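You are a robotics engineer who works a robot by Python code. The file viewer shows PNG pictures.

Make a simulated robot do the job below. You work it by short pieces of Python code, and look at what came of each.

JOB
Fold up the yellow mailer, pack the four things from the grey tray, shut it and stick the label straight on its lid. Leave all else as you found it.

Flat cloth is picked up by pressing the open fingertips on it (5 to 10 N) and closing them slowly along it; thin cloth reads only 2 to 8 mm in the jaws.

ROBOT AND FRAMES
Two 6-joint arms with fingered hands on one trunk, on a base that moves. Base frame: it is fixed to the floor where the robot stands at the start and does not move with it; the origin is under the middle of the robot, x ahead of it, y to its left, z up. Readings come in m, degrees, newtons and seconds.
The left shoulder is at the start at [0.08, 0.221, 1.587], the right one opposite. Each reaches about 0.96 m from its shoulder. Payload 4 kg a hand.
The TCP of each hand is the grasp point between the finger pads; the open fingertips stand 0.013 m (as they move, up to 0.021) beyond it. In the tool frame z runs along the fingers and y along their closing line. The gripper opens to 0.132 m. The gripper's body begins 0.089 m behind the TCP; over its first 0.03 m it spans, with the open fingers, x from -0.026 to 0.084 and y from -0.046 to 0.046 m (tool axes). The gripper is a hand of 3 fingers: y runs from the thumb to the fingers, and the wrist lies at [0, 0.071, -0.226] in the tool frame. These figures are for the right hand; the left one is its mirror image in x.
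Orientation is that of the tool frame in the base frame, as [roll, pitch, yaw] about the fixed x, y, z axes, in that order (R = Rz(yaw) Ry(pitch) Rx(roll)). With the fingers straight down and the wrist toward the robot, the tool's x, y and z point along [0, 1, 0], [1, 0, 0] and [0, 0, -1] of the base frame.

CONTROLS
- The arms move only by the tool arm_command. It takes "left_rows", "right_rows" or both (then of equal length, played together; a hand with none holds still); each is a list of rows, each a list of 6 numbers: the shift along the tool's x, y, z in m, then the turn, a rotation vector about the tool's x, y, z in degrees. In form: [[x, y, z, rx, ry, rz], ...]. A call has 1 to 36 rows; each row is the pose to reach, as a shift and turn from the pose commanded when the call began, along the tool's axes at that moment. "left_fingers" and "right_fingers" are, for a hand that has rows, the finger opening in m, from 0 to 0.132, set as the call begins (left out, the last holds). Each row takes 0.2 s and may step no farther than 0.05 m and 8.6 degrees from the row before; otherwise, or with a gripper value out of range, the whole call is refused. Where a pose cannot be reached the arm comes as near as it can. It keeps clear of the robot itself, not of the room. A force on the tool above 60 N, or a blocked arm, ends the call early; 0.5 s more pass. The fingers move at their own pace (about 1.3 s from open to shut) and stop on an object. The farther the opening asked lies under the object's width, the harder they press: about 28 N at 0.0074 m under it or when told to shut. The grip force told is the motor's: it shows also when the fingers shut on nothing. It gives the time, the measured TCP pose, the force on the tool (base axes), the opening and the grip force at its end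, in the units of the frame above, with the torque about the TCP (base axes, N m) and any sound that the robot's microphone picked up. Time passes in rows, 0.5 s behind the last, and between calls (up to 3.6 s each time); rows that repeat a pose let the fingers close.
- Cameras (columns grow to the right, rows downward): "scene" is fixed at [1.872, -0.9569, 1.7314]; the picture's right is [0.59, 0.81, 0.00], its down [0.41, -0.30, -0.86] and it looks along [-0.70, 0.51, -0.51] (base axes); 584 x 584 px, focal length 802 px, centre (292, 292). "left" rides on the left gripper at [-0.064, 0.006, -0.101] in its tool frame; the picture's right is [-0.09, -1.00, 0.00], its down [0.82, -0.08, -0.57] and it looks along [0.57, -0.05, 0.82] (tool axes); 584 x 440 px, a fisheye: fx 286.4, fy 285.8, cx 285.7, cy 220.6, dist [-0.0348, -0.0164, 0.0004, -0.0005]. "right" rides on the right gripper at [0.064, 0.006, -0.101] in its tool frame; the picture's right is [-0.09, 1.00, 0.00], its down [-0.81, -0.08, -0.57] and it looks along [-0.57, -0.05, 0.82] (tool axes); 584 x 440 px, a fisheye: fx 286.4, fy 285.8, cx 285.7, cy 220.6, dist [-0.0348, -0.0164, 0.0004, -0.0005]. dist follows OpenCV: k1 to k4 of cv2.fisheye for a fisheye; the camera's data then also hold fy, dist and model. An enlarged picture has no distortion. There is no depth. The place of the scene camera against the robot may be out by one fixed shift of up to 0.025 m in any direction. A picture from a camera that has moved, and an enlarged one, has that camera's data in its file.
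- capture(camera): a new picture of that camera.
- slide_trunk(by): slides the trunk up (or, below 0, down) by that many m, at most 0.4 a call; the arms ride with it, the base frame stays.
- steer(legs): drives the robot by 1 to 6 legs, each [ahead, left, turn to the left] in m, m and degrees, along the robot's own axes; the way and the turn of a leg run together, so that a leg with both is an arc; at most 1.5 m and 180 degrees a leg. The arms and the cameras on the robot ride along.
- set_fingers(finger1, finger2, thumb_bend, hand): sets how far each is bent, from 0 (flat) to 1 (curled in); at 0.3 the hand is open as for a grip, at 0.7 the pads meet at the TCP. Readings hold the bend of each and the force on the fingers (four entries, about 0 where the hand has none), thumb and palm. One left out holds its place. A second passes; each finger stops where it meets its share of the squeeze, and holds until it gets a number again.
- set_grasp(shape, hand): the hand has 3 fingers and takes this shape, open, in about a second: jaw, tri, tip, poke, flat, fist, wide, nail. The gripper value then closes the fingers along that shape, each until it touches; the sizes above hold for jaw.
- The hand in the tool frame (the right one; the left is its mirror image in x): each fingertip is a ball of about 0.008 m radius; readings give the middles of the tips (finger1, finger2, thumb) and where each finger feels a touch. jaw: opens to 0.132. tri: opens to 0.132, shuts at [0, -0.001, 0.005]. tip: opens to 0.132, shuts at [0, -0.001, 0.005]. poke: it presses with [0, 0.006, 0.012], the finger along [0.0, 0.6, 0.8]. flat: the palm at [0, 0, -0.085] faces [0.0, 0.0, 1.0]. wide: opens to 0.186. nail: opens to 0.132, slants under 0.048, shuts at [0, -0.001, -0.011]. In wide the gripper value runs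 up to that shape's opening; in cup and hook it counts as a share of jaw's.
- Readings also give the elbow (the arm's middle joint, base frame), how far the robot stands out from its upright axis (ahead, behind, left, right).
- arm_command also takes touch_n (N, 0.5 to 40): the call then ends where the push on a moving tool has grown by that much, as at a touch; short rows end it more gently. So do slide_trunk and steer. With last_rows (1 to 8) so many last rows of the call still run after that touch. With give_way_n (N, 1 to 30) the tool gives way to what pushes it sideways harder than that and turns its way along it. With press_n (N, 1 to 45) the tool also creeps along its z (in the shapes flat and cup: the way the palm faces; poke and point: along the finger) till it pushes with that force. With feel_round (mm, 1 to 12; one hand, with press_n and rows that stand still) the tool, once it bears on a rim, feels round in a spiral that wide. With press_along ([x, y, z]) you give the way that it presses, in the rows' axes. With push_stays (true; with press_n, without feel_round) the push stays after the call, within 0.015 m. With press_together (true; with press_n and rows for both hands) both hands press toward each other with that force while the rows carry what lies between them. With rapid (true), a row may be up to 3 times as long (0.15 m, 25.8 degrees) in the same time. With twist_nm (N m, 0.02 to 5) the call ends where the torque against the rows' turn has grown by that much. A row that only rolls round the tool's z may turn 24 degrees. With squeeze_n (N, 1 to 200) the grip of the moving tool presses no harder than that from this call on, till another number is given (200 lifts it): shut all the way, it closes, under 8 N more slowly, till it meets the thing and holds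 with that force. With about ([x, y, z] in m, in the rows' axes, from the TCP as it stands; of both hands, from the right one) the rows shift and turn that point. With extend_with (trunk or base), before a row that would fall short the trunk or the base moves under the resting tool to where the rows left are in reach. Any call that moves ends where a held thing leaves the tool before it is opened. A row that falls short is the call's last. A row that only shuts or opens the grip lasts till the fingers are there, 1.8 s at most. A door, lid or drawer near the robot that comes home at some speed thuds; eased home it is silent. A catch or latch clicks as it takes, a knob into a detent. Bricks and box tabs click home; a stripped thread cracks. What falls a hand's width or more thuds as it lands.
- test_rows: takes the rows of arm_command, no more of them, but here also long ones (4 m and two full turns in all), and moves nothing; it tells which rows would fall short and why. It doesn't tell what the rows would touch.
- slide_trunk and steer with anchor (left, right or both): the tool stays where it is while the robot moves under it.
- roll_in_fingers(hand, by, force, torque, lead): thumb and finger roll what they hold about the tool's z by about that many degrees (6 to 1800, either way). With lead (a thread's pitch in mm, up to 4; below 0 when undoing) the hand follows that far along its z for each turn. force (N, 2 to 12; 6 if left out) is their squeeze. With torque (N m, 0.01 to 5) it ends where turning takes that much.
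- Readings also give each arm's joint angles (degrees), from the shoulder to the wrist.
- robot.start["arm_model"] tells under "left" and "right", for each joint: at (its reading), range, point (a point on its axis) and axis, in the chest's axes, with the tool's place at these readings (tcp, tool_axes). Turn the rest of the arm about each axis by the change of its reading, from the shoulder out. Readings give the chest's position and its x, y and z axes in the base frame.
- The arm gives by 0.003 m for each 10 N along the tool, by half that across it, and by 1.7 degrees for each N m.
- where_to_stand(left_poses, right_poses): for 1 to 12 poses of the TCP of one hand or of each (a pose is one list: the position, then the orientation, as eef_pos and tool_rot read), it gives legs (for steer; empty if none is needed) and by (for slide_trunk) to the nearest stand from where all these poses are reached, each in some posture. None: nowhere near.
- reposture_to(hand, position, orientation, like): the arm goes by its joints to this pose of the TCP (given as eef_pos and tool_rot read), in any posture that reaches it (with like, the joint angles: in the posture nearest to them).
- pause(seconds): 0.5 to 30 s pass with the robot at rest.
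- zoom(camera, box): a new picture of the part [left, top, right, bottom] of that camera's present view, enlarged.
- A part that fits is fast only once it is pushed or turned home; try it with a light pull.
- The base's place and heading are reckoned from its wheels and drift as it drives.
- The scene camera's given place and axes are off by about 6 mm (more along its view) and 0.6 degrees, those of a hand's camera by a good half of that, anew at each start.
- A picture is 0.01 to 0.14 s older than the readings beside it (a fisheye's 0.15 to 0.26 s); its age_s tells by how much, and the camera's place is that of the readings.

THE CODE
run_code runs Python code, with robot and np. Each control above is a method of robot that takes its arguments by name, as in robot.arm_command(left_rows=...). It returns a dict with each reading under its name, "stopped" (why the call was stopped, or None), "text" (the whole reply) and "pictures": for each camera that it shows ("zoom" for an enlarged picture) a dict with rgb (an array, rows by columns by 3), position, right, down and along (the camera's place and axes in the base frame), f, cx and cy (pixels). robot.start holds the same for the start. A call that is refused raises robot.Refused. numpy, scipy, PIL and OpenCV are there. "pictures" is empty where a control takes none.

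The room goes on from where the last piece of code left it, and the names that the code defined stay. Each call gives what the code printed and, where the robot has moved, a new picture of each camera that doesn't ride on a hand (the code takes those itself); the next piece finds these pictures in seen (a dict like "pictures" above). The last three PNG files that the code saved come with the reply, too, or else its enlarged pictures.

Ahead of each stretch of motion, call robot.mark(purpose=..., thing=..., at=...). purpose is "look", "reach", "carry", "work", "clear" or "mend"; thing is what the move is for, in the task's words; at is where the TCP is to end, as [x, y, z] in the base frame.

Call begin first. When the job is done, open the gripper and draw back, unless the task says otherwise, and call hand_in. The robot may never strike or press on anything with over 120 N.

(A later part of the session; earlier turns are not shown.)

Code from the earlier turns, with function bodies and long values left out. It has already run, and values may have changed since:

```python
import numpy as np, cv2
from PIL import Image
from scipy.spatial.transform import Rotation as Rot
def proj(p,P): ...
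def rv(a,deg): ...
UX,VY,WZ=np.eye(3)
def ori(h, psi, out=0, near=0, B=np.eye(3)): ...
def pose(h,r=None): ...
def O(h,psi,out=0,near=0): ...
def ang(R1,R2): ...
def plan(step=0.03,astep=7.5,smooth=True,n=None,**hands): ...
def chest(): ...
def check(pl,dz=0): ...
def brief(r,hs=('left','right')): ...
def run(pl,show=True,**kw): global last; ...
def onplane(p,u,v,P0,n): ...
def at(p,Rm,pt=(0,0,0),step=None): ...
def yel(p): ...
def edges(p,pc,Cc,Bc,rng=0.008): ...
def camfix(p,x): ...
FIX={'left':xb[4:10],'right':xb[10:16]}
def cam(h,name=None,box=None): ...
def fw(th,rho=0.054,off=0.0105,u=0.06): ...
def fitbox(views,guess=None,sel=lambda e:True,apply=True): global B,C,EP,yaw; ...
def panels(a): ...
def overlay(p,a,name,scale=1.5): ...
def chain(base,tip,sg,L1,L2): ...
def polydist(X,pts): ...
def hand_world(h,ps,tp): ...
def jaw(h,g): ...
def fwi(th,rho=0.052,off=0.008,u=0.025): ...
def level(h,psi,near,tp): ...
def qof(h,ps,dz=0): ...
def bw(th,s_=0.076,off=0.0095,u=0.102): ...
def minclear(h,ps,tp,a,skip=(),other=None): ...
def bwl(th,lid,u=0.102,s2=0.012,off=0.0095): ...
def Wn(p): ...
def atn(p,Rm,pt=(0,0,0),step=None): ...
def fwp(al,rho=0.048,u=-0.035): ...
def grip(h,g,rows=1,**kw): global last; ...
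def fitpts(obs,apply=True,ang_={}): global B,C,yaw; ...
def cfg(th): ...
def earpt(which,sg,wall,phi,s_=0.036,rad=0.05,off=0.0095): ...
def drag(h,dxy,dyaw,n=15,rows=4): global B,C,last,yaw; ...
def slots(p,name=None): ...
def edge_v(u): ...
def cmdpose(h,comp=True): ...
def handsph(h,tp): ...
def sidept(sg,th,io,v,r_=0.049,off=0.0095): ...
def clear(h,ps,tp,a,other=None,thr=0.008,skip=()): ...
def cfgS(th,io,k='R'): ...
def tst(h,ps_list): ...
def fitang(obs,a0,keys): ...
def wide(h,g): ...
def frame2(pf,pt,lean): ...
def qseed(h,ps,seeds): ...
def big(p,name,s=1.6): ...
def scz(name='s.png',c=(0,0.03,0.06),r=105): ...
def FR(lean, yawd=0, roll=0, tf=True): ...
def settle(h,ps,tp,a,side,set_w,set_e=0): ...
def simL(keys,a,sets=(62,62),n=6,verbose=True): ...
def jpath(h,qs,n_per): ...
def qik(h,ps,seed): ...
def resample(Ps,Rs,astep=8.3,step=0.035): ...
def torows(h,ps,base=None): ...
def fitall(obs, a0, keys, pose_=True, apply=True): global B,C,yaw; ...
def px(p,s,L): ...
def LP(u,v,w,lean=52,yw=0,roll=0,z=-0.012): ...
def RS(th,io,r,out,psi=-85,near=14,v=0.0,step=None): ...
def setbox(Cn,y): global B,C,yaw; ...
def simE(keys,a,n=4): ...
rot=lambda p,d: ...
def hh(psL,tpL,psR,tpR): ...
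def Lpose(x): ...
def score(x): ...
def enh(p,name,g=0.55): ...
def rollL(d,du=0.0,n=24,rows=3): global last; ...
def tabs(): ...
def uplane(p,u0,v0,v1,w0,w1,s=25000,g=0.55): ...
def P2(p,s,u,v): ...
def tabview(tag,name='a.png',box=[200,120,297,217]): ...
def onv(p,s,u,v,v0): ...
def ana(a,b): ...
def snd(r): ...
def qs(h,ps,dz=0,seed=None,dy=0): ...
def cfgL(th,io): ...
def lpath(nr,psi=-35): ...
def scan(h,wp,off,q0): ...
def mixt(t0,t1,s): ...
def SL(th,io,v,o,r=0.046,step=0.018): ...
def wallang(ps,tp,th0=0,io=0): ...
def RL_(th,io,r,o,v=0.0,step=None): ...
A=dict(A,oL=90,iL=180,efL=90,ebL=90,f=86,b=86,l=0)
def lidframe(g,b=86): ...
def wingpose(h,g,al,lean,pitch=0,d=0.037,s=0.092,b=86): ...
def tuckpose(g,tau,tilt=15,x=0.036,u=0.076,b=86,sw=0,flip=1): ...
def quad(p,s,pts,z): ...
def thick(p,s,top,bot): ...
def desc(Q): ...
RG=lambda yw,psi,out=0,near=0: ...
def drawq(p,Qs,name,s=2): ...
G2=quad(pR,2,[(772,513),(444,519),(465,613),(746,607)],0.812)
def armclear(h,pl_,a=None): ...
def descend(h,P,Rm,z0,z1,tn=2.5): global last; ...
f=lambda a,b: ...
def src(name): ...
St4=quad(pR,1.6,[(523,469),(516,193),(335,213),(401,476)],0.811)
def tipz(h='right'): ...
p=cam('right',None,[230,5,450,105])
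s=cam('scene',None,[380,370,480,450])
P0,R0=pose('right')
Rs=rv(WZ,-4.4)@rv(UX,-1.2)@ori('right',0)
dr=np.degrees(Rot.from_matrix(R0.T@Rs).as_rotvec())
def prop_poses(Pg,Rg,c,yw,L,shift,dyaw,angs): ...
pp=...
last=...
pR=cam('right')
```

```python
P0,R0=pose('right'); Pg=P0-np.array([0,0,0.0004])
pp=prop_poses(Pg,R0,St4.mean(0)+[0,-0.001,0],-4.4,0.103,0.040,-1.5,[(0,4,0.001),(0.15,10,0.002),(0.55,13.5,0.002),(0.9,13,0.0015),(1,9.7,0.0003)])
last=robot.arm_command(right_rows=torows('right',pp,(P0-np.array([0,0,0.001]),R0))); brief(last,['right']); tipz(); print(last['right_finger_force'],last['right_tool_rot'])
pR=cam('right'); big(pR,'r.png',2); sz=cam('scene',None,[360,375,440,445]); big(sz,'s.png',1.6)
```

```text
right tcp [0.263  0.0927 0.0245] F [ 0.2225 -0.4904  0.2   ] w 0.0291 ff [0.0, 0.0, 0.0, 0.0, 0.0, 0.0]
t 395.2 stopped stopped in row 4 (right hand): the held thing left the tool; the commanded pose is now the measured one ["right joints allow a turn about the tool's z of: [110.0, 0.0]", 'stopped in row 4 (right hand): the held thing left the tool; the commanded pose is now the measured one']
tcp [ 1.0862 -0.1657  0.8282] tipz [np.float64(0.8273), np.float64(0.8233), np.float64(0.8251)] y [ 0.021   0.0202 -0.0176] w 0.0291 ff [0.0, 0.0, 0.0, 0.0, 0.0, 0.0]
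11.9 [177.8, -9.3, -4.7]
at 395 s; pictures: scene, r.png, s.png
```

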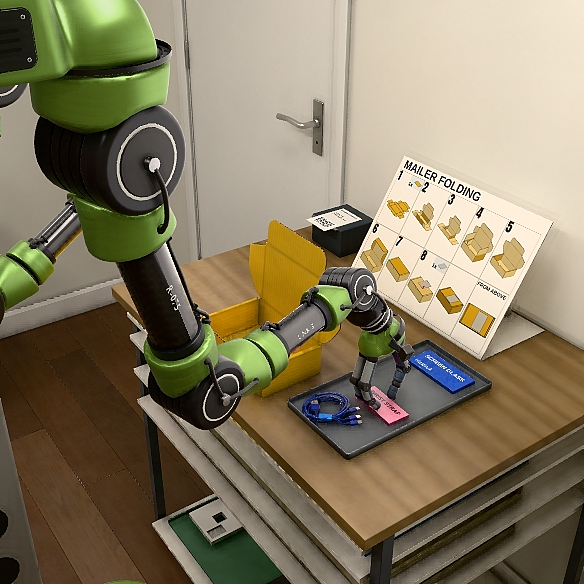

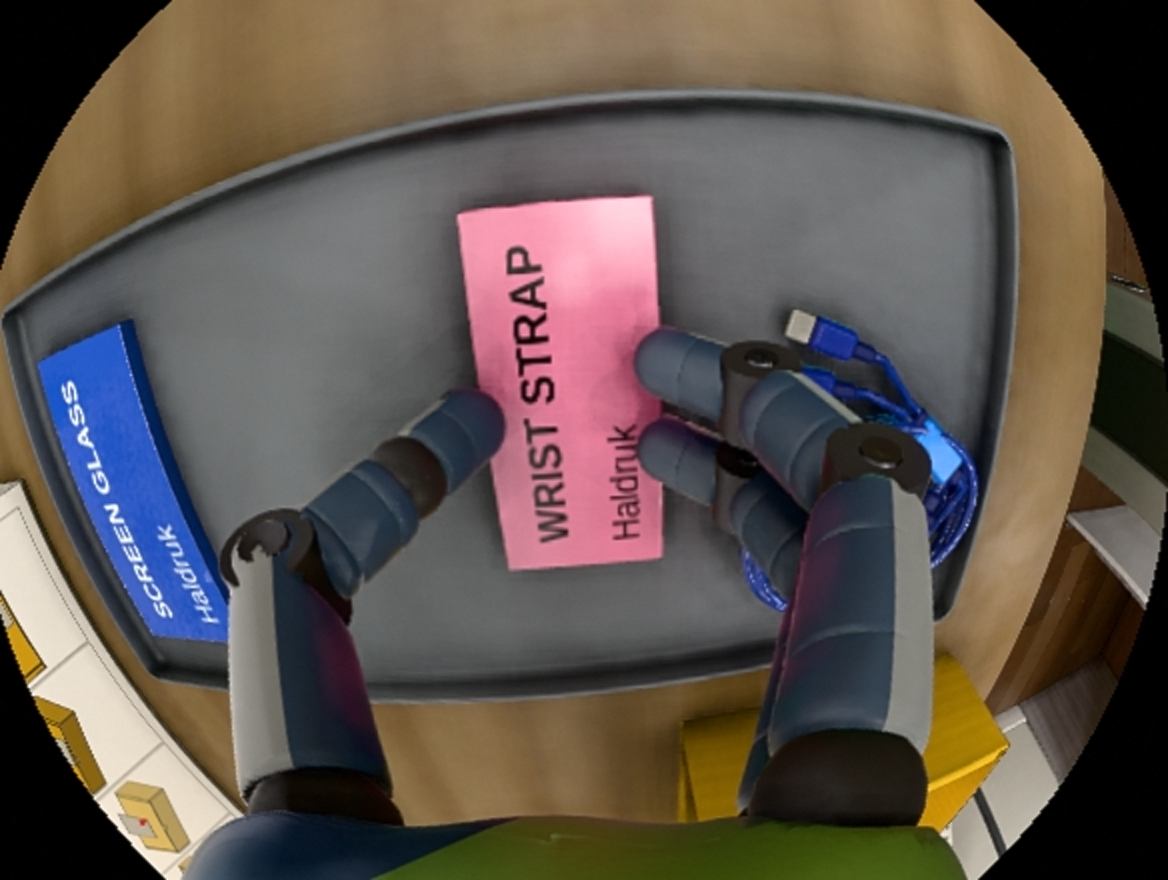

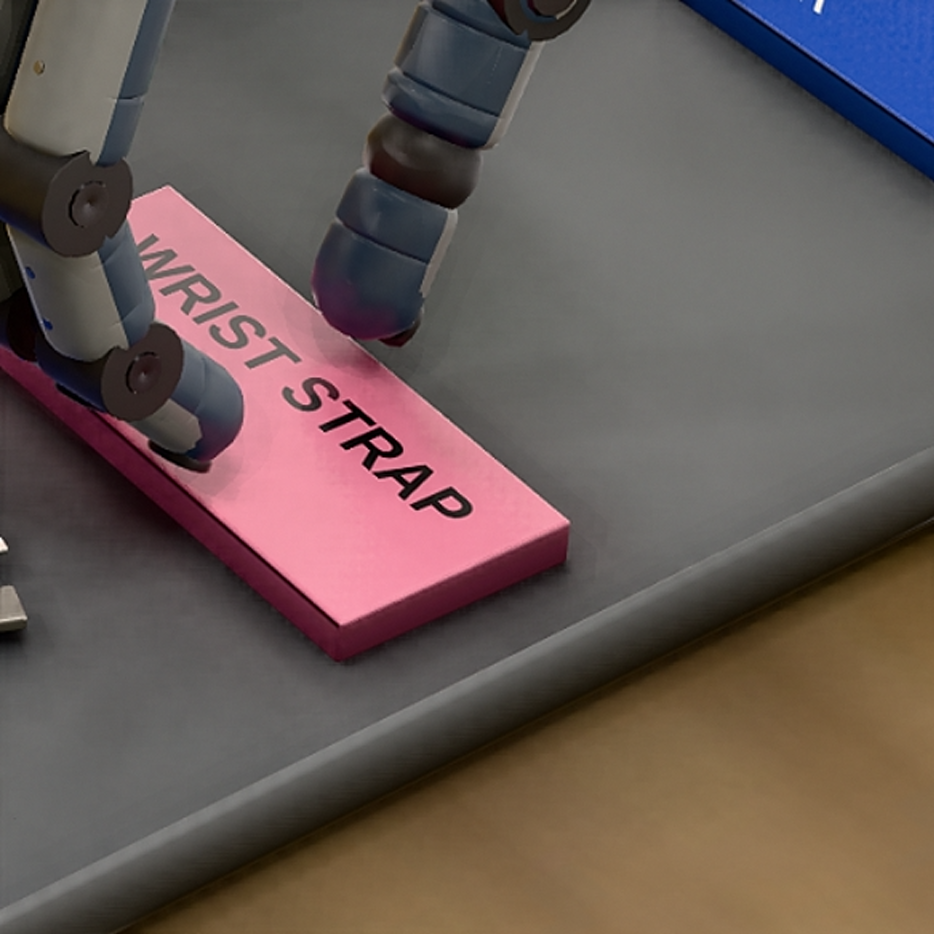

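```python
St5=quad(pR,2,[(663,557),(652,197),(457,214),(509,571)],0.8117); print(desc(St5))
print(desc(G2))
cp,cR=chest(); q0=[-10,15,0,85,0,-85,-78]
for dz in (0,0.05,0.08,0.11):
    print('dz',dz)
    for nm,ps in (('strap',(np.array([1.082,-0.166,0.817]),RG(-4.4,-90))),('glass',(np.array([1.078,0.0,0.817]),RG(-3.6,-90))),('box hi',at([0,0,0.095],O('right',-90))),('box hi80',at([0,0,0.095],O('right',-80,3,3))),('box lo',at([0,0,0.022],O('right',-90))),('box lo80',at([0,0,0.022],O('right',-82)))):
        print('  ',nm,qs('right',ps,dz,q0))
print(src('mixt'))
for psi in (-90,-82): print(clear('right',at([0,0,0.022],O('right',psi)),jaw('right',0.132),A,thr=0.02))
```

```text
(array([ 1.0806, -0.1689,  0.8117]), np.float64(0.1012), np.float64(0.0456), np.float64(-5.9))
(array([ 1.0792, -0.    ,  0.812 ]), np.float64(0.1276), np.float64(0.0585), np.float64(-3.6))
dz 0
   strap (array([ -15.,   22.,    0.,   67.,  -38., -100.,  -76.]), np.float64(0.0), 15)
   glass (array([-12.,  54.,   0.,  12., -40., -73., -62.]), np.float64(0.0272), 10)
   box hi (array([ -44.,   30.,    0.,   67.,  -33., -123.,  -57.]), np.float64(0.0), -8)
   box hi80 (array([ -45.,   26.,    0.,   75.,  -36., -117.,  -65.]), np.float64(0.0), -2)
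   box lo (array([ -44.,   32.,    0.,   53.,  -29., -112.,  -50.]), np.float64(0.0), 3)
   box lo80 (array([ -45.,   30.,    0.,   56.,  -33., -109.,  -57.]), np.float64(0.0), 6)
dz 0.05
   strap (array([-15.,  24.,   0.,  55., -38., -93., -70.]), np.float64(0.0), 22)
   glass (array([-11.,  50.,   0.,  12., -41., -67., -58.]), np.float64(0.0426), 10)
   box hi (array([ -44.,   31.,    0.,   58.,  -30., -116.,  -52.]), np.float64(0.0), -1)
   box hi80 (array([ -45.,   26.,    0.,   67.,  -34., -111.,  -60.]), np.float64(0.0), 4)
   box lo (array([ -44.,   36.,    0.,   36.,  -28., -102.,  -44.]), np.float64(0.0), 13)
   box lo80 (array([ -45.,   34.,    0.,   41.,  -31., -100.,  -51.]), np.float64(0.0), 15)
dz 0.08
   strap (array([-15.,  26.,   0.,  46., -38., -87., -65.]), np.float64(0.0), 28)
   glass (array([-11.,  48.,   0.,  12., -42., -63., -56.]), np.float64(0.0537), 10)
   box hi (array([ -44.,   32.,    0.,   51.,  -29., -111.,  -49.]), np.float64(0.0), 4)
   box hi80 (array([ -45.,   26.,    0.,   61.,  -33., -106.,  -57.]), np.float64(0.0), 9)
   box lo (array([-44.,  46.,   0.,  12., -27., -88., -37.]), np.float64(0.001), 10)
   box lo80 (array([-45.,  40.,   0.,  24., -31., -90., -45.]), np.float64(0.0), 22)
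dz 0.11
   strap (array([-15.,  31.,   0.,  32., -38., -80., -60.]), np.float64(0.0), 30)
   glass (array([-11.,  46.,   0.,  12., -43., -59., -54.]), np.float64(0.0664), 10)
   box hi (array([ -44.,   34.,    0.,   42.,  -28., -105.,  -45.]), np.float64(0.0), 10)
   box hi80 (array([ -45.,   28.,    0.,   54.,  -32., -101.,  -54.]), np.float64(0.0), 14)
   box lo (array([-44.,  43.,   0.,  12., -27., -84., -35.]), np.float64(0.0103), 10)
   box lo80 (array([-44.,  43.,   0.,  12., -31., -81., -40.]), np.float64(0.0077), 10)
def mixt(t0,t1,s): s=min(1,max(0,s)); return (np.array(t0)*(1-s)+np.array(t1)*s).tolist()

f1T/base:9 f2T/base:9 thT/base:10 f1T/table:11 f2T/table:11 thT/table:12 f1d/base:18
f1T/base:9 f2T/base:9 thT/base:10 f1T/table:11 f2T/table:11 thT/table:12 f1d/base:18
at 395 s; pictures: none, as the robot has not moved
```

```python
robot.mark(purpose='reach',thing='screen glass in the grey tray',at=[1.079,0.0,0.82])
Rg=rv(WZ,-3.8)@rv(UX,-1.0)@ori('right',0)
P0,R0=pose('right')
wr=[(np.array([1.084,-0.14,0.845]),RG(-4.5,0,-6),0.025),(np.array([1.080,-0.04,0.85]),Rg,0.04),(np.array([1.079,-0.002,0.838]),Rg,0.02)]
pl=plan(right=wr); check(pl)
run(pl,right_fingers=0.065,squeeze_n=200); tipz()
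pR=cam('right'); drawq(pR,[G2],'r.png'); sz=cam('scene',None,[400,330,500,410]); big(sz,'s.png',1.6)
```

```text
right rows 6 err 0.0 min margin (4, array([  -7.,   29.,    0.,   60.,   -7.,  -52., -168.])) end [  -7.   38.    0.   43.   -8.  -43. -167.]
every row is in reach
right fingertips at the last pose, as now bent (base frame): [[1.09, -0.024, 0.834], [1.066, -0.023, 0.834], [1.081, 0.015, 0.835]]
right tcp [0.2489 0.255  0.033 ] F [ 0.1453 -0.9944 -0.5   ] w 0.0647 ff [0.1, 0.0, 0.0, 0.0, 0.0, 0.1]
t 397.1 stopped None ["right joints allow a turn about the tool's z of: [40.0, 0.0]"]
tcp [ 1.0795 -0.0029  0.8367] tipz [np.float64(0.8323), np.float64(0.8322), np.float64(0.8312)] y [ 0.0406  0.0397 -0.0408] w 0.0647 ff [0.1, 0.0, 0.0, 0.0, 0.0, 0.1]
at 397 s; pictures: scene, r.png, s.png
```

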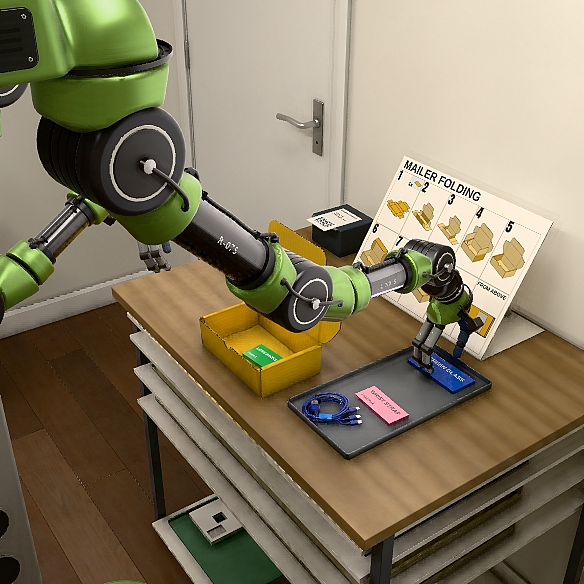

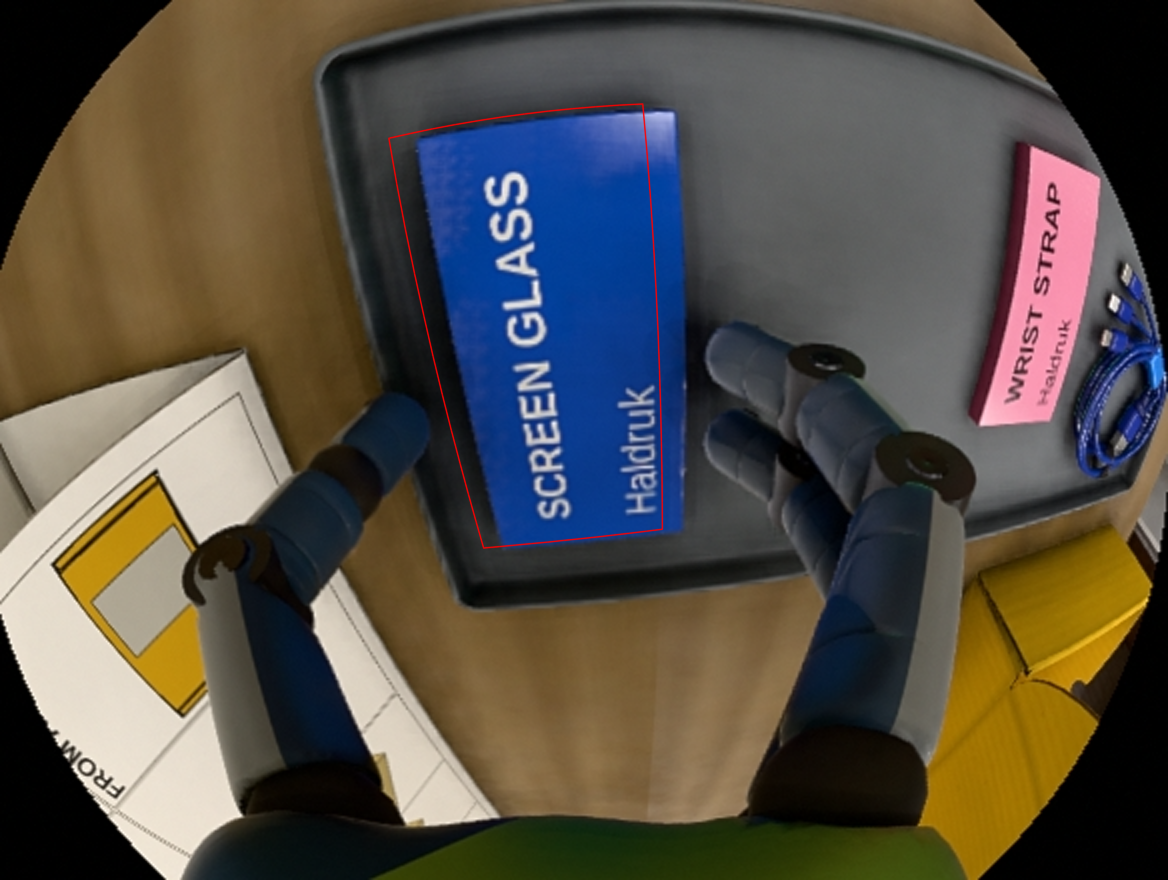

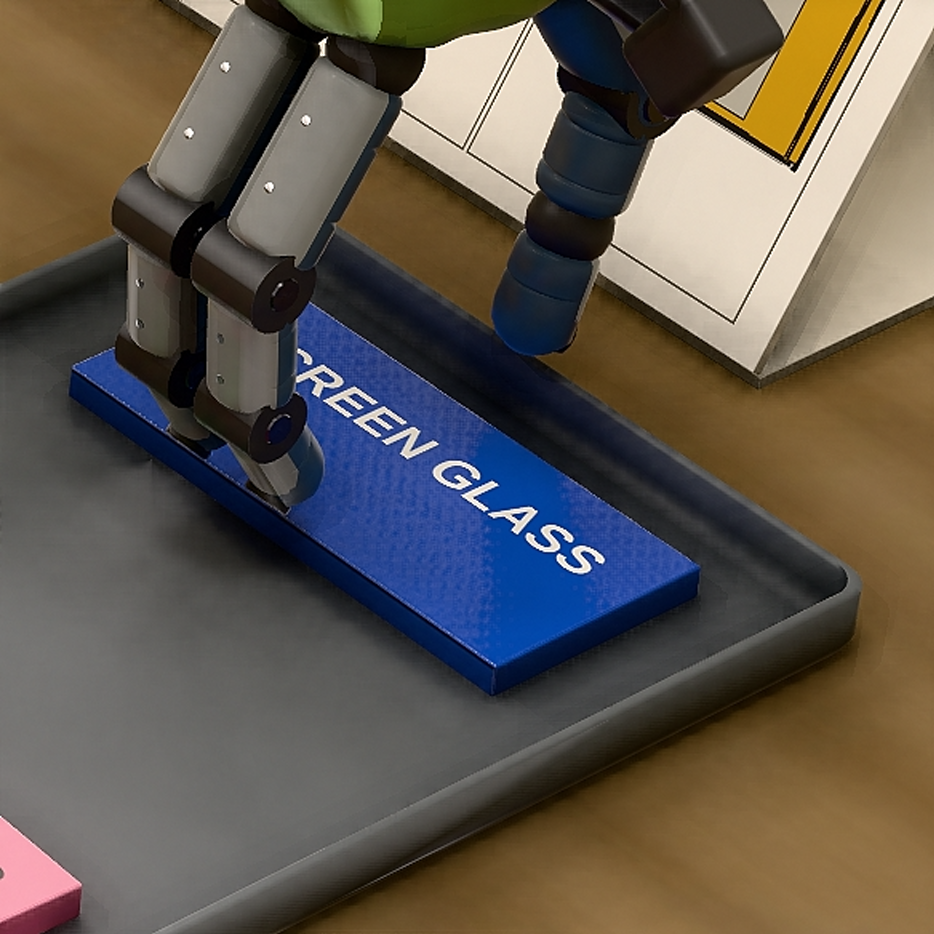

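```python
G3=quad(pR,2,[(682,531),(676,111),(418,139),(503,546)],0.8117); print(desc(G3))
yw=desc(G3)[3]; e_=np.array([np.cos(np.radians(yw)),np.sin(np.radians(yw)),0]); n_=np.array([-e_[1],e_[0],0])
rim=quad(pR,2,[(321,130),(337,220),(360,310),(425,515),(452,590)],0.818); print('rim along n',np.round((rim-G3.mean(0))@n_,4))
P0,R0=pose('right'); T=[P0+R0@np.array(t) for t in last['right_fingertips']]; print([round((t-G3.mean(0))@n_,4) for t in T])
St6=quad(pR,2,[(1030,145),(1100,179),(1049,421),(981,425)],0.8117); print(desc(St6))
# scene camera: the same
Gs=quad(sz,1.6,[(72,367),(496,668),(699,568)],0.8117); print(np.round(Gs,4),np.linalg.norm(Gs[0]-Gs[1]),np.linalg.norm(Gs[2]-Gs[1]))
rs=quad(sz,1.6,[(640,420),(740,490),(830,553)],0.818); print(np.round((rs-Gs[2])@n_,4))
s7=scz(None,c=(0.0,0.0,0.02),r=45); big(s7,'s.png',1.6)
```

```text
(array([ 1.0771, -0.0069,  0.8117]), np.float64(0.1269), np.float64(0.0589), np.float64(-3.8))
rim along n [0.0503 0.0507 0.0503 0.0494 0.0495]
[np.float64(-0.0366), np.float64(-0.0356), np.float64(0.0448)]
(array([ 1.0817, -0.1741,  0.8117]), np.float64(0.0454), np.float64(0.102), np.float64(-96.8))
[[ 1.0174 -0.0289  0.8117]
 [ 1.1429 -0.0365  0.8117]
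 [ 1.146   0.0213  0.8117]] 0.12568352854346002 0.05792647588936233
[0.0204 0.0196 0.019 ]
at 397 s; pictures: s.png
```

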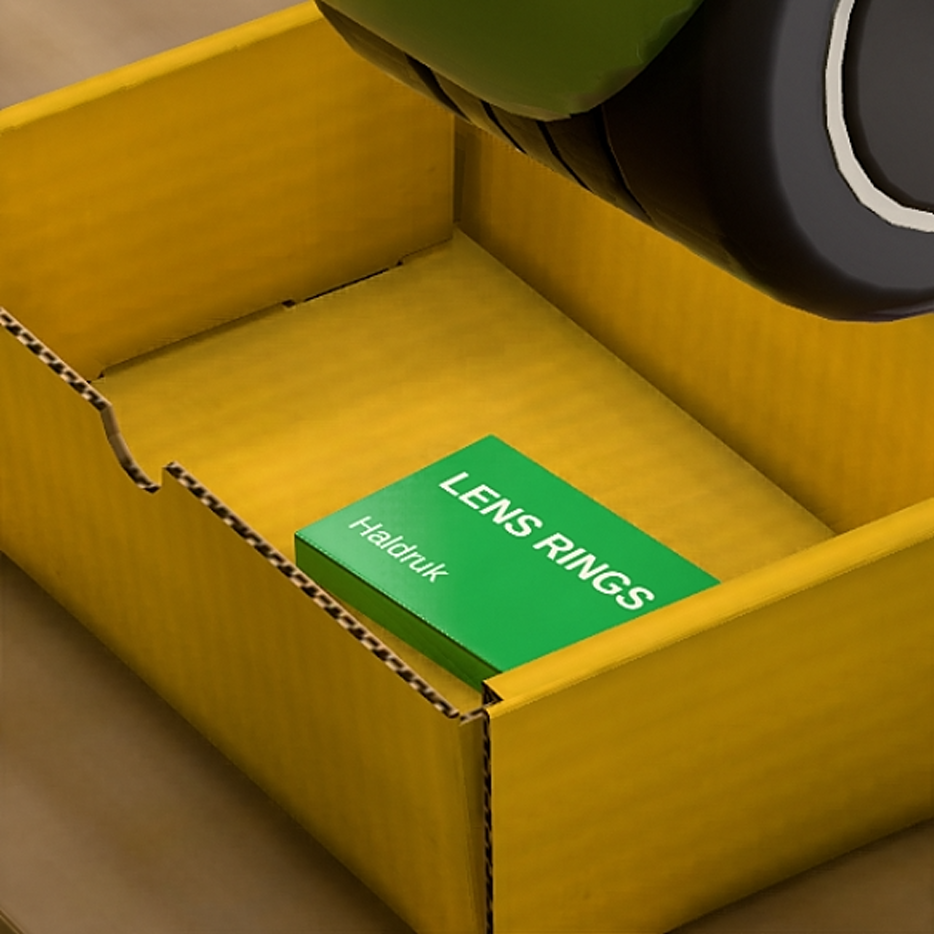

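```python
Pg=P0-n_*0.0062+e_*((G3.mean(0)-P0)@e_+0.001); print(Pg)
ps=[(np.r_[Pg[:2],0.8315],Rg),(np.r_[Pg[:2],0.8275],Rg)]
last=robot.arm_command(right_rows=torows('right',ps))
P1,R1=pose('right'); T=[P1+R1@np.array(t) for t in last['right_fingertips']]; print([round((t-G3.mean(0))@n_,4) for t in T])
off=0.0385-(T[2]-G3.mean(0))@n_; off=float(np.clip(off,-0.0015,0.0015)); Pg=np.r_[P1[:2],0]+n_*off*0.7
ps=[(np.r_[Pg[:2],z],Rg) for z in (0.8245,0.8215,0.8195)]
last=robot.arm_command(right_rows=torows('right',ps),touch_n=2); brief(last,['right']); tipz()
pR=cam('right'); drawq(pR,[G3],'r.png'); sz=cam('scene',None,[400,335,500,415]); big(sz,'s.png',1.6)
```

```text
[ 1.078  -0.009   0.8367]
[np.float64(-0.0431), np.float64(-0.0422), np.float64(0.0383)]
right tcp [0.2479 0.2493 0.0155] F [-0.5358 -1.4258  1.    ] w 0.0638 ff [0.1, 0.0, 0.0, 0.0, 1.2, 0.0]
t 399.4 stopped stopped in row 3 (right hand): the force on the tool changed by as much as was asked; the commanded pose now lies on the row's line, as far along as the tool got ["right joints allow a turn about the tool's z of: [40.0, 0.0]", "stopped in row 3 (right hand): the force on the tool changed by as much as was asked; the commanded pose now lies on the row's line, as far along as the tool got"]
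tcp [ 1.0782 -0.0086  0.8192] tipz [np.float64(0.8143), np.float64(0.8143), np.float64(0.8142)] y [ 0.0406  0.0397 -0.0408] w 0.0638 ff [0.1, 0.0, 0.0, 0.0, 1.2, 0.0]
touch rel (mm) [None, None, array([-0.6, -9.4, -0.9])]
at 399 s; pictures: scene, r.png, s.png
```

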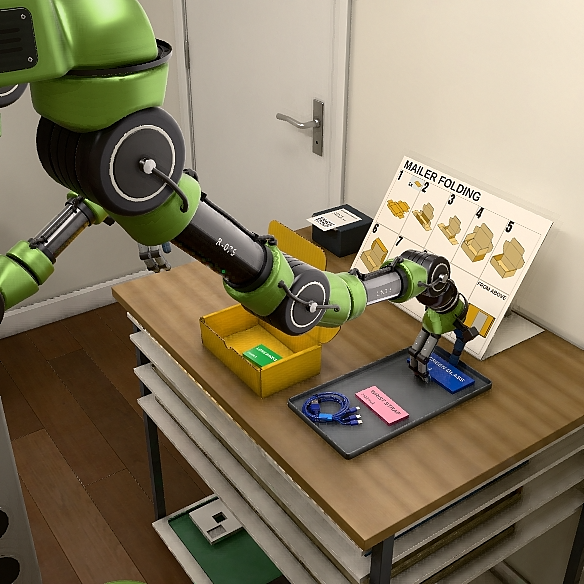

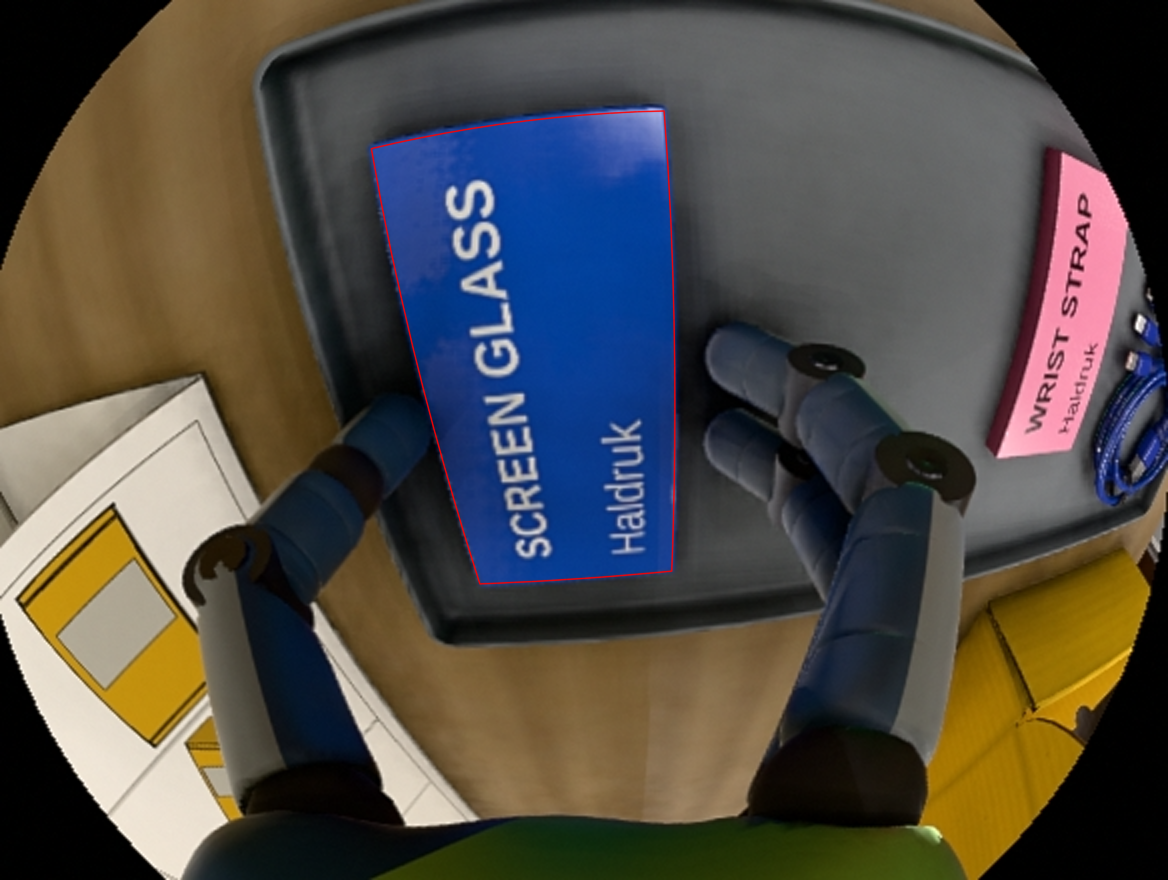

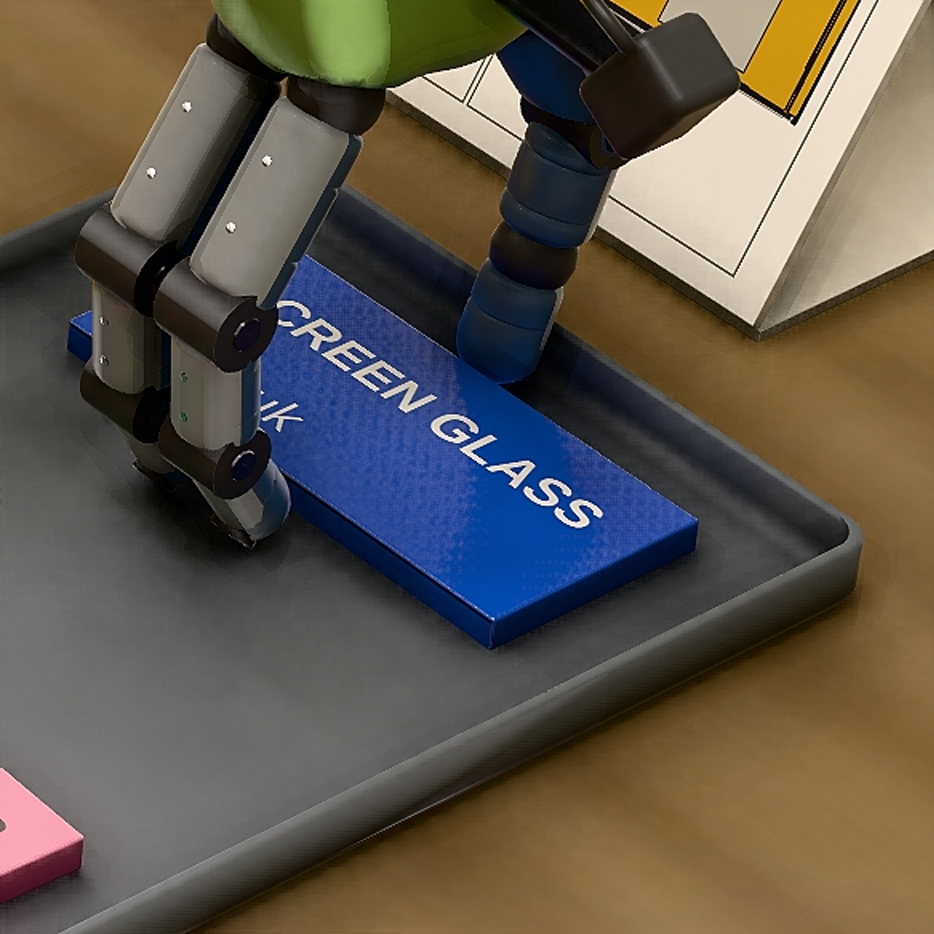

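```python
robot.mark(purpose='carry',thing='screen glass: draw it within reach',at=[1.071,-0.097,0.82])
P0,R0=pose('right'); Re=rv(WZ,-1.5)@R0
wr=[(P0+[0,-0.006,0.0004],R0,0.006),(np.array([1.072,-0.085,P0[2]+0.0004]),Re,0.022),(np.array([1.071,-0.097,P0[2]+0.0004]),Re,0.012)]
pl=plan(right=wr); check(pl)
run(pl,right_fingers=0.0565,squeeze_n=3); tipz()
pR=cam('right'); big(pR,'r.png',2); sz=cam('scene',None,[345,340,475,440]); big(sz,'s.png',1.6)
```

```text
right rows 6 err 0.0 min margin (6, array([  -7.,   36.,    0.,   44.,   -9.,  -42., -166.])) end [  -9.   19.    0.   72.  -10.  -53. -164.]
every row is in reach
right fingertips at the last pose, as now bent (base frame): [[1.08, -0.138, 0.816], [1.056, -0.136, 0.816], [1.075, -0.056, 0.815]]
right tcp [0.2453 0.1615 0.0165] F [0.5994 0.0273 0.4   ] w 0.0569 ff [0.0, 0.0, 0.0, 0.0, 0.0, 0.0]
t 401.1 stopped None ["right joints allow a turn about the tool's z of: [110.0, 0.0]"]
tcp [ 1.0716 -0.0962  0.8202] tipz [np.float64(0.816), np.float64(0.8156), np.float64(0.8155)] y [ 0.0353  0.0374 -0.0364] w 0.0569 ff [0.0, 0.0, 0.0, 0.0, 0.0, 0.0]
at 401 s; pictures: scene, r.png, s.png
```

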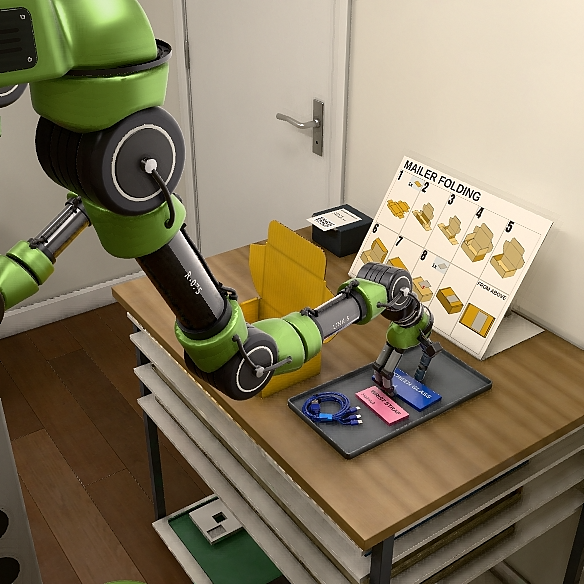

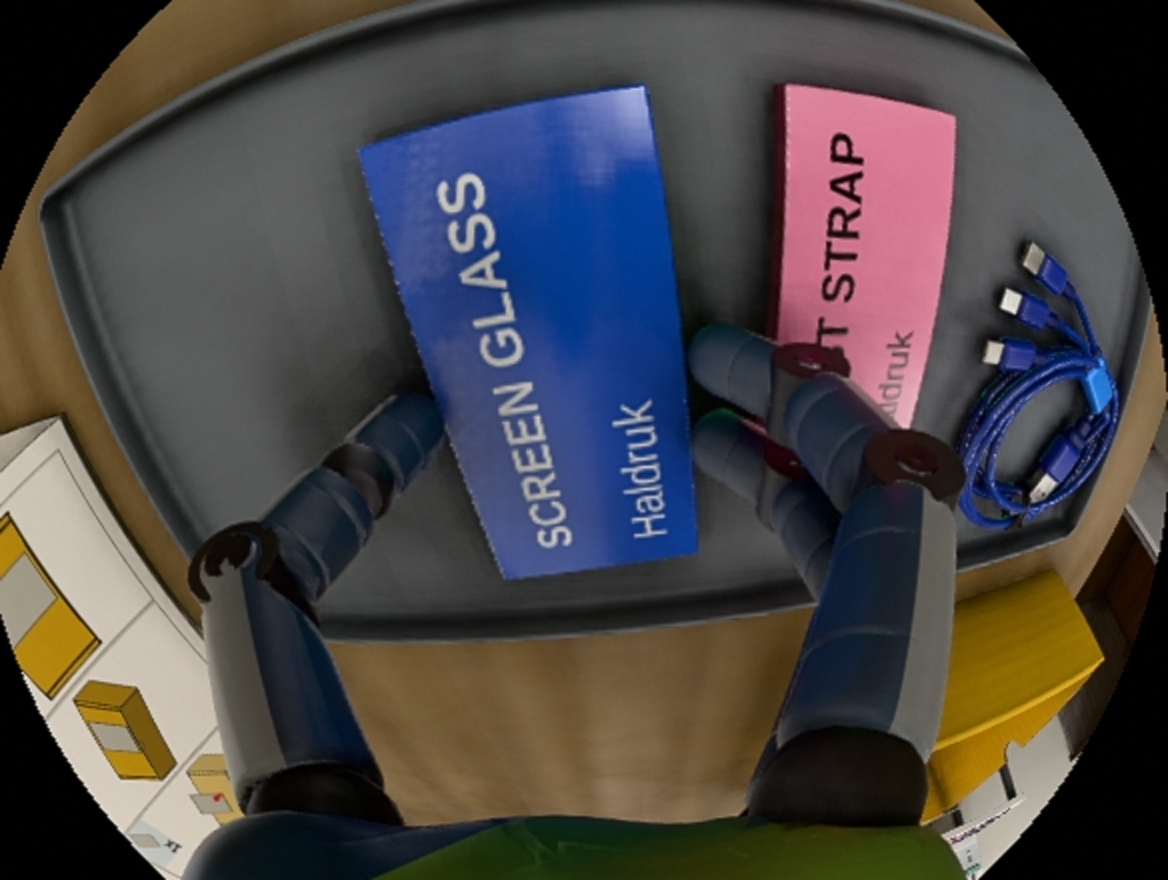

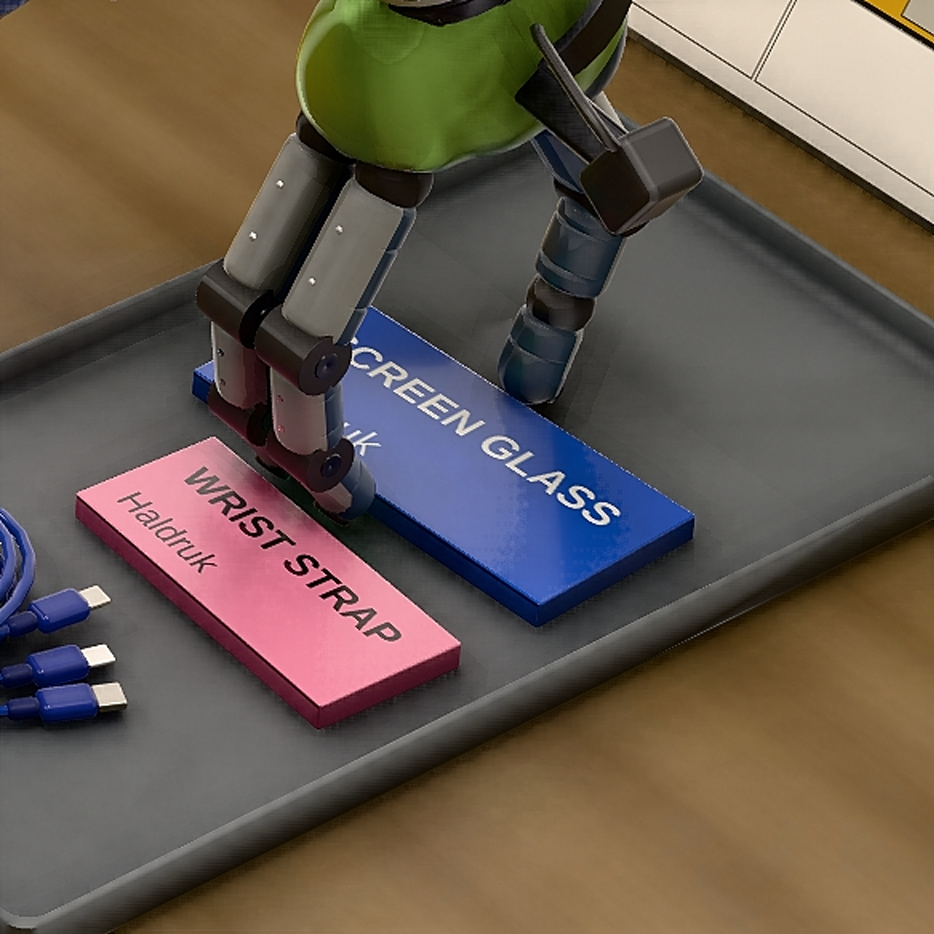

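```python
G4=quad(pR,2,[(696,552),(644,86),(360,150),(506,579)],0.8117); print(desc(G4))
Ss=quad(sz,1.6,[(76,494),(318,706),(460,647),(215,437)],0.8117); print(desc(Ss))
print(np.round(quad(pR,2,[(785,84),(956,114)],0.8117),4), np.round(St5,4))
cp,cR=chest(); q0=[-10,15,0,85,0,-85,-78]
for dz in (0,0.02,0.035,0.05):
    print('dz',dz)
    for nm,ps in (('glass',(np.array([1.070,-0.097,0.817]),RG(-2,-90))),('mid',(np.array([0.95,-0.25,0.895]),RG(-2,-82,3,3))),('box hi80',at([0.01,0,0.09],O('right',-79,4,4))),('box hi75',at([0.01,0,0.09],O('right',-75,2,2))),('box lo80',at([0,0,0.022],O('right',-79)))):
        print('  ',nm,qs('right',ps,dz,q0))
```

```text
(array([ 1.0732, -0.0959,  0.8117]), np.float64(0.1283), np.float64(0.0589), np.float64(0.0))
(array([ 1.0877, -0.1677,  0.8117]), np.float64(0.1004), np.float64(0.0448), np.float64(-6.1))
[[ 1.1361 -0.1552  0.8117]
 [ 1.1318 -0.202   0.8117]] [[ 1.0282 -0.1865  0.8117]
 [ 1.1286 -0.1966  0.8117]
 [ 1.1333 -0.1516  0.8117]
 [ 1.0323 -0.1408  0.8117]]
dz 0
   glass (array([-15.,  36.,   0.,  44., -38., -92., -72.]), np.float64(0.0), 23)
   mid (array([ -33.,   13.,    0.,   94.,  -39., -116.,  -78.]), np.float64(0.0), -1)
   box hi80 (array([ -44.,   23.,    0.,   78.,  -36., -116.,  -66.]), np.float64(0.0), -1)
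   box hi75 (array([ -44.,   24.,    0.,   76.,  -38., -115.,  -71.]), np.float64(0.0), 0)
   box lo80 (array([ -45.,   29.,    0.,   57.,  -34., -108.,  -60.]), np.float64(0.0), 7)
dz 0.02
   glass (array([-15.,  38.,   0.,  36., -38., -88., -69.]), np.float64(0.0), 27)
   mid (array([ -33.,   12.,    0.,   91.,  -38., -113.,  -76.]), np.float64(0.0), 2)
   box hi80 (array([ -44.,   23.,    0.,   75.,  -35., -113.,  -64.]), np.float64(0.0), 2)
   box hi75 (array([ -44.,   24.,    0.,   73.,  -37., -113.,  -69.]), np.float64(0.0), 2)
   box lo80 (array([ -45.,   30.,    0.,   52.,  -33., -105.,  -57.]), np.float64(0.0), 10)
dz 0.035
   glass (array([-15.,  41.,   0.,  29., -39., -84., -66.]), np.float64(0.0), 27)
   mid (array([ -33.,   12.,    0.,   89.,  -38., -111.,  -74.]), np.float64(0.0), 4)
   box hi80 (array([ -44.,   23.,    0.,   73.,  -35., -111.,  -63.]), np.float64(0.0), 4)
   box hi75 (array([ -44.,   24.,    0.,   71.,  -36., -111.,  -67.]), np.float64(0.0), 4)
   box lo80 (array([ -45.,   31.,    0.,   48.,  -33., -102.,  -55.]), np.float64(0.0), 13)
dz 0.05
   glass (array([-15.,  48.,   0.,  12., -40., -76., -59.]), np.float64(0.0006), 10)
   mid (array([ -33.,   12.,    0.,   86.,  -37., -109.,  -73.]), np.float64(0.0), 6)
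   box hi80 (array([ -44.,   23.,    0.,   70.,  -34., -109.,  -61.]), np.float64(0.0), 6)
   box hi75 (array([ -44.,   24.,    0.,   68.,  -36., -109.,  -65.]), np.float64(0.0), 6)
   box lo80 (array([-45.,  33.,   0.,  43., -32., -99., -53.]), np.float64(0.0), 16)
at 401 s; pictures: none, as the robot has not moved
```

```python
robot.mark(purpose='reach',thing='wrist strap: grip its ends',at=[1.082,-0.170,0.818])
last=robot.slide_trunk(by=0.025); print(pose('right')[0],last['stopped'])
Rs=RG(-6,-90)
P0,R0=pose('right')
wr=[(np.array([1.076,-0.125,0.855]),RG(-6,-42)),(np.array([1.082,-0.168,0.845]),RG(-6,-86)),(np.array([1.082,-0.170,0.836]),Rs)]
pl=plan(right=wr,astep=8.2); check(pl); print(armclear('right',pl['right']))
run(pl,right_fingers=0.108,squeeze_n=200); tipz()
pR=cam('right'); drawq(pR,[St5,G4],'r.png'); sz=cam('scene',None,[345,345,455,440]); big(sz,'s.png',1.6)
```

```text
[ 1.0714 -0.0961  0.8448] None
right rows 12 err 0.0 min margin (14, array([ -15.,   21.,    0.,   67.,  -38., -101.,  -74.])) end [ -15.   21.    0.   67.  -38. -101.  -74.]
every row is in reach
right fingertips at the last pose, as now bent (base frame): [[1.045, -0.178, 0.832], [1.047, -0.154, 0.832], [1.119, -0.174, 0.833]]
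[83, 79, 77, 74, 70, 65, 61, 58, 55, 53, 52, 48]
right tcp [0.2594 0.0875 0.0328] F [0.4404 1.3214 0.    ] w 0.1082 ff [0.0, 0.0, 0.1, 0.1, 0.0, 0.0]
t 405.1 stopped None ["right joints allow a turn about the tool's z of: [30.0, -90.0]"]
tcp [ 1.0823 -0.1707  0.8365] tipz [np.float64(0.8308), np.float64(0.8312), np.float64(0.8331)] y [ 0.0597  0.0624 -0.0635] w 0.1082 ff [0.0, 0.0, 0.1, 0.1, 0.0, 0.0]
at 405 s; pictures: scene, r.png, s.png
```

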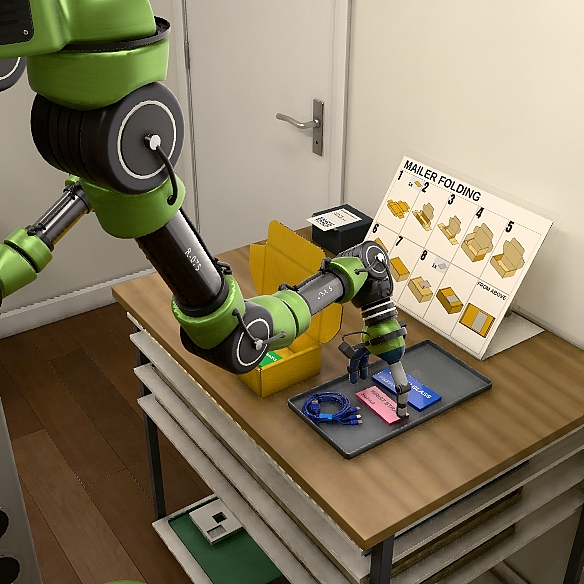

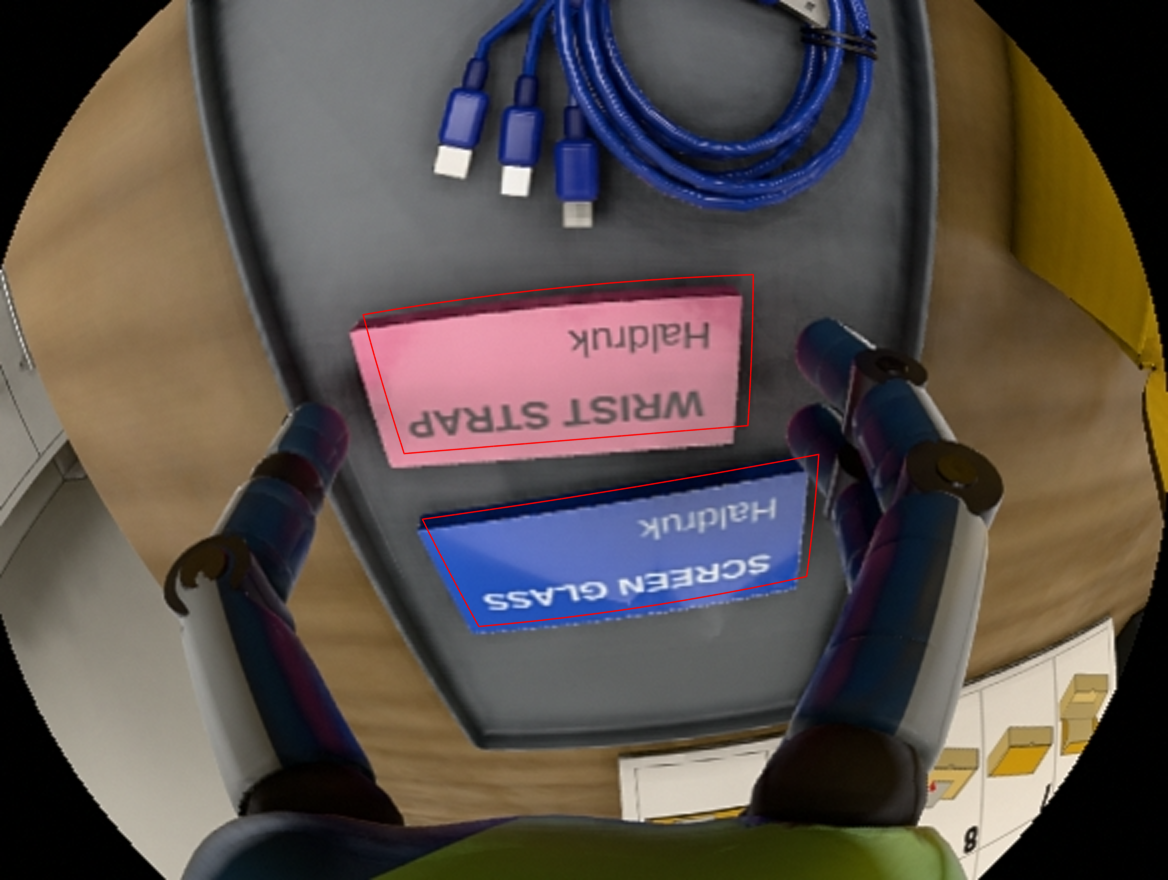

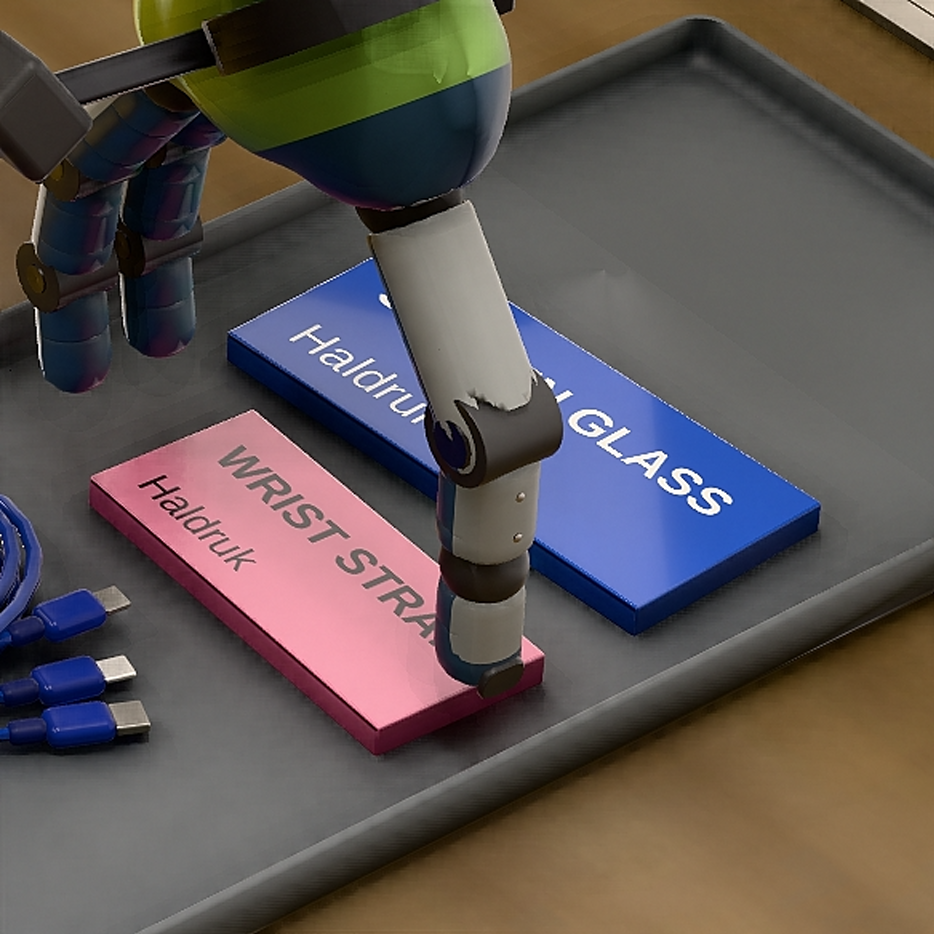

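```python
St7=quad(pR,2,[(741,295),(351,333),(392,468),(733,443)],0.8117); G5=quad(pR,2,[(806,471),(418,531),(473,633),(795,589)],0.8117); print(desc(St7),desc(G5))
m0=St5.mean(0); m9=St7.mean(0)
d=np.linalg.solve(np.array([[1,1],[1,-1.]]),(m0-m9)[:2]); print('tool offset',d,'true',m0[:2]-[d[0],-d[1]])
def drawtips(p,name,h='right',s=2,Qs=()):
    im=cv2.resize(p['rgb'],None,fx=s,fy=s,interpolation=cv2.INTER_CUBIC); P0,R0=pose(h)
    for t in last[h+'_fingertips']:
        X=P0+R0@np.array(t); uv=(proj(p,X)+0.5)*s-0.5; r=0.008/np.linalg.norm(X-np.array(p['position']))*p['f']*s
        cv2.circle(im,(int(uv[0]),int(uv[1])),int(r),(255,255,0),1,cv2.LINE_AA)
    Image.fromarray(im).save(name)
drawtips(pR,'r.png'); print(FIX['right'])
print('rim',np.round(quad(pR,2,[(222,200),(255,310),(350,530),(400,625)],0.818),4), np.round(quad(pR,2,[(933,100),(930,250)],0.818),4))
```

```text
(array([ 1.0854, -0.164 ,  0.8117]), np.float64(0.1028), np.float64(0.0459), np.float64(-6.4)) (array([ 1.077 , -0.0903,  0.8117]), np.float64(0.1279), np.float64(0.0588), np.float64(-0.7))
tool offset [-0.0049  0.    ] true [ 1.0854 -0.1689]
[ 0.0032  0.0023 -0.0079  0.0043 -0.0043  0.0036]
rim [[ 1.1537 -0.2411  0.818 ]
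 [ 1.1561 -0.2089  0.818 ]
 [ 1.161  -0.1299  0.818 ]
 [ 1.165  -0.0785  0.818 ]] [[ 0.974  -0.2324  0.818 ]
 [ 0.9776 -0.1908  0.818 ]]
at 405 s; pictures: r.png
```

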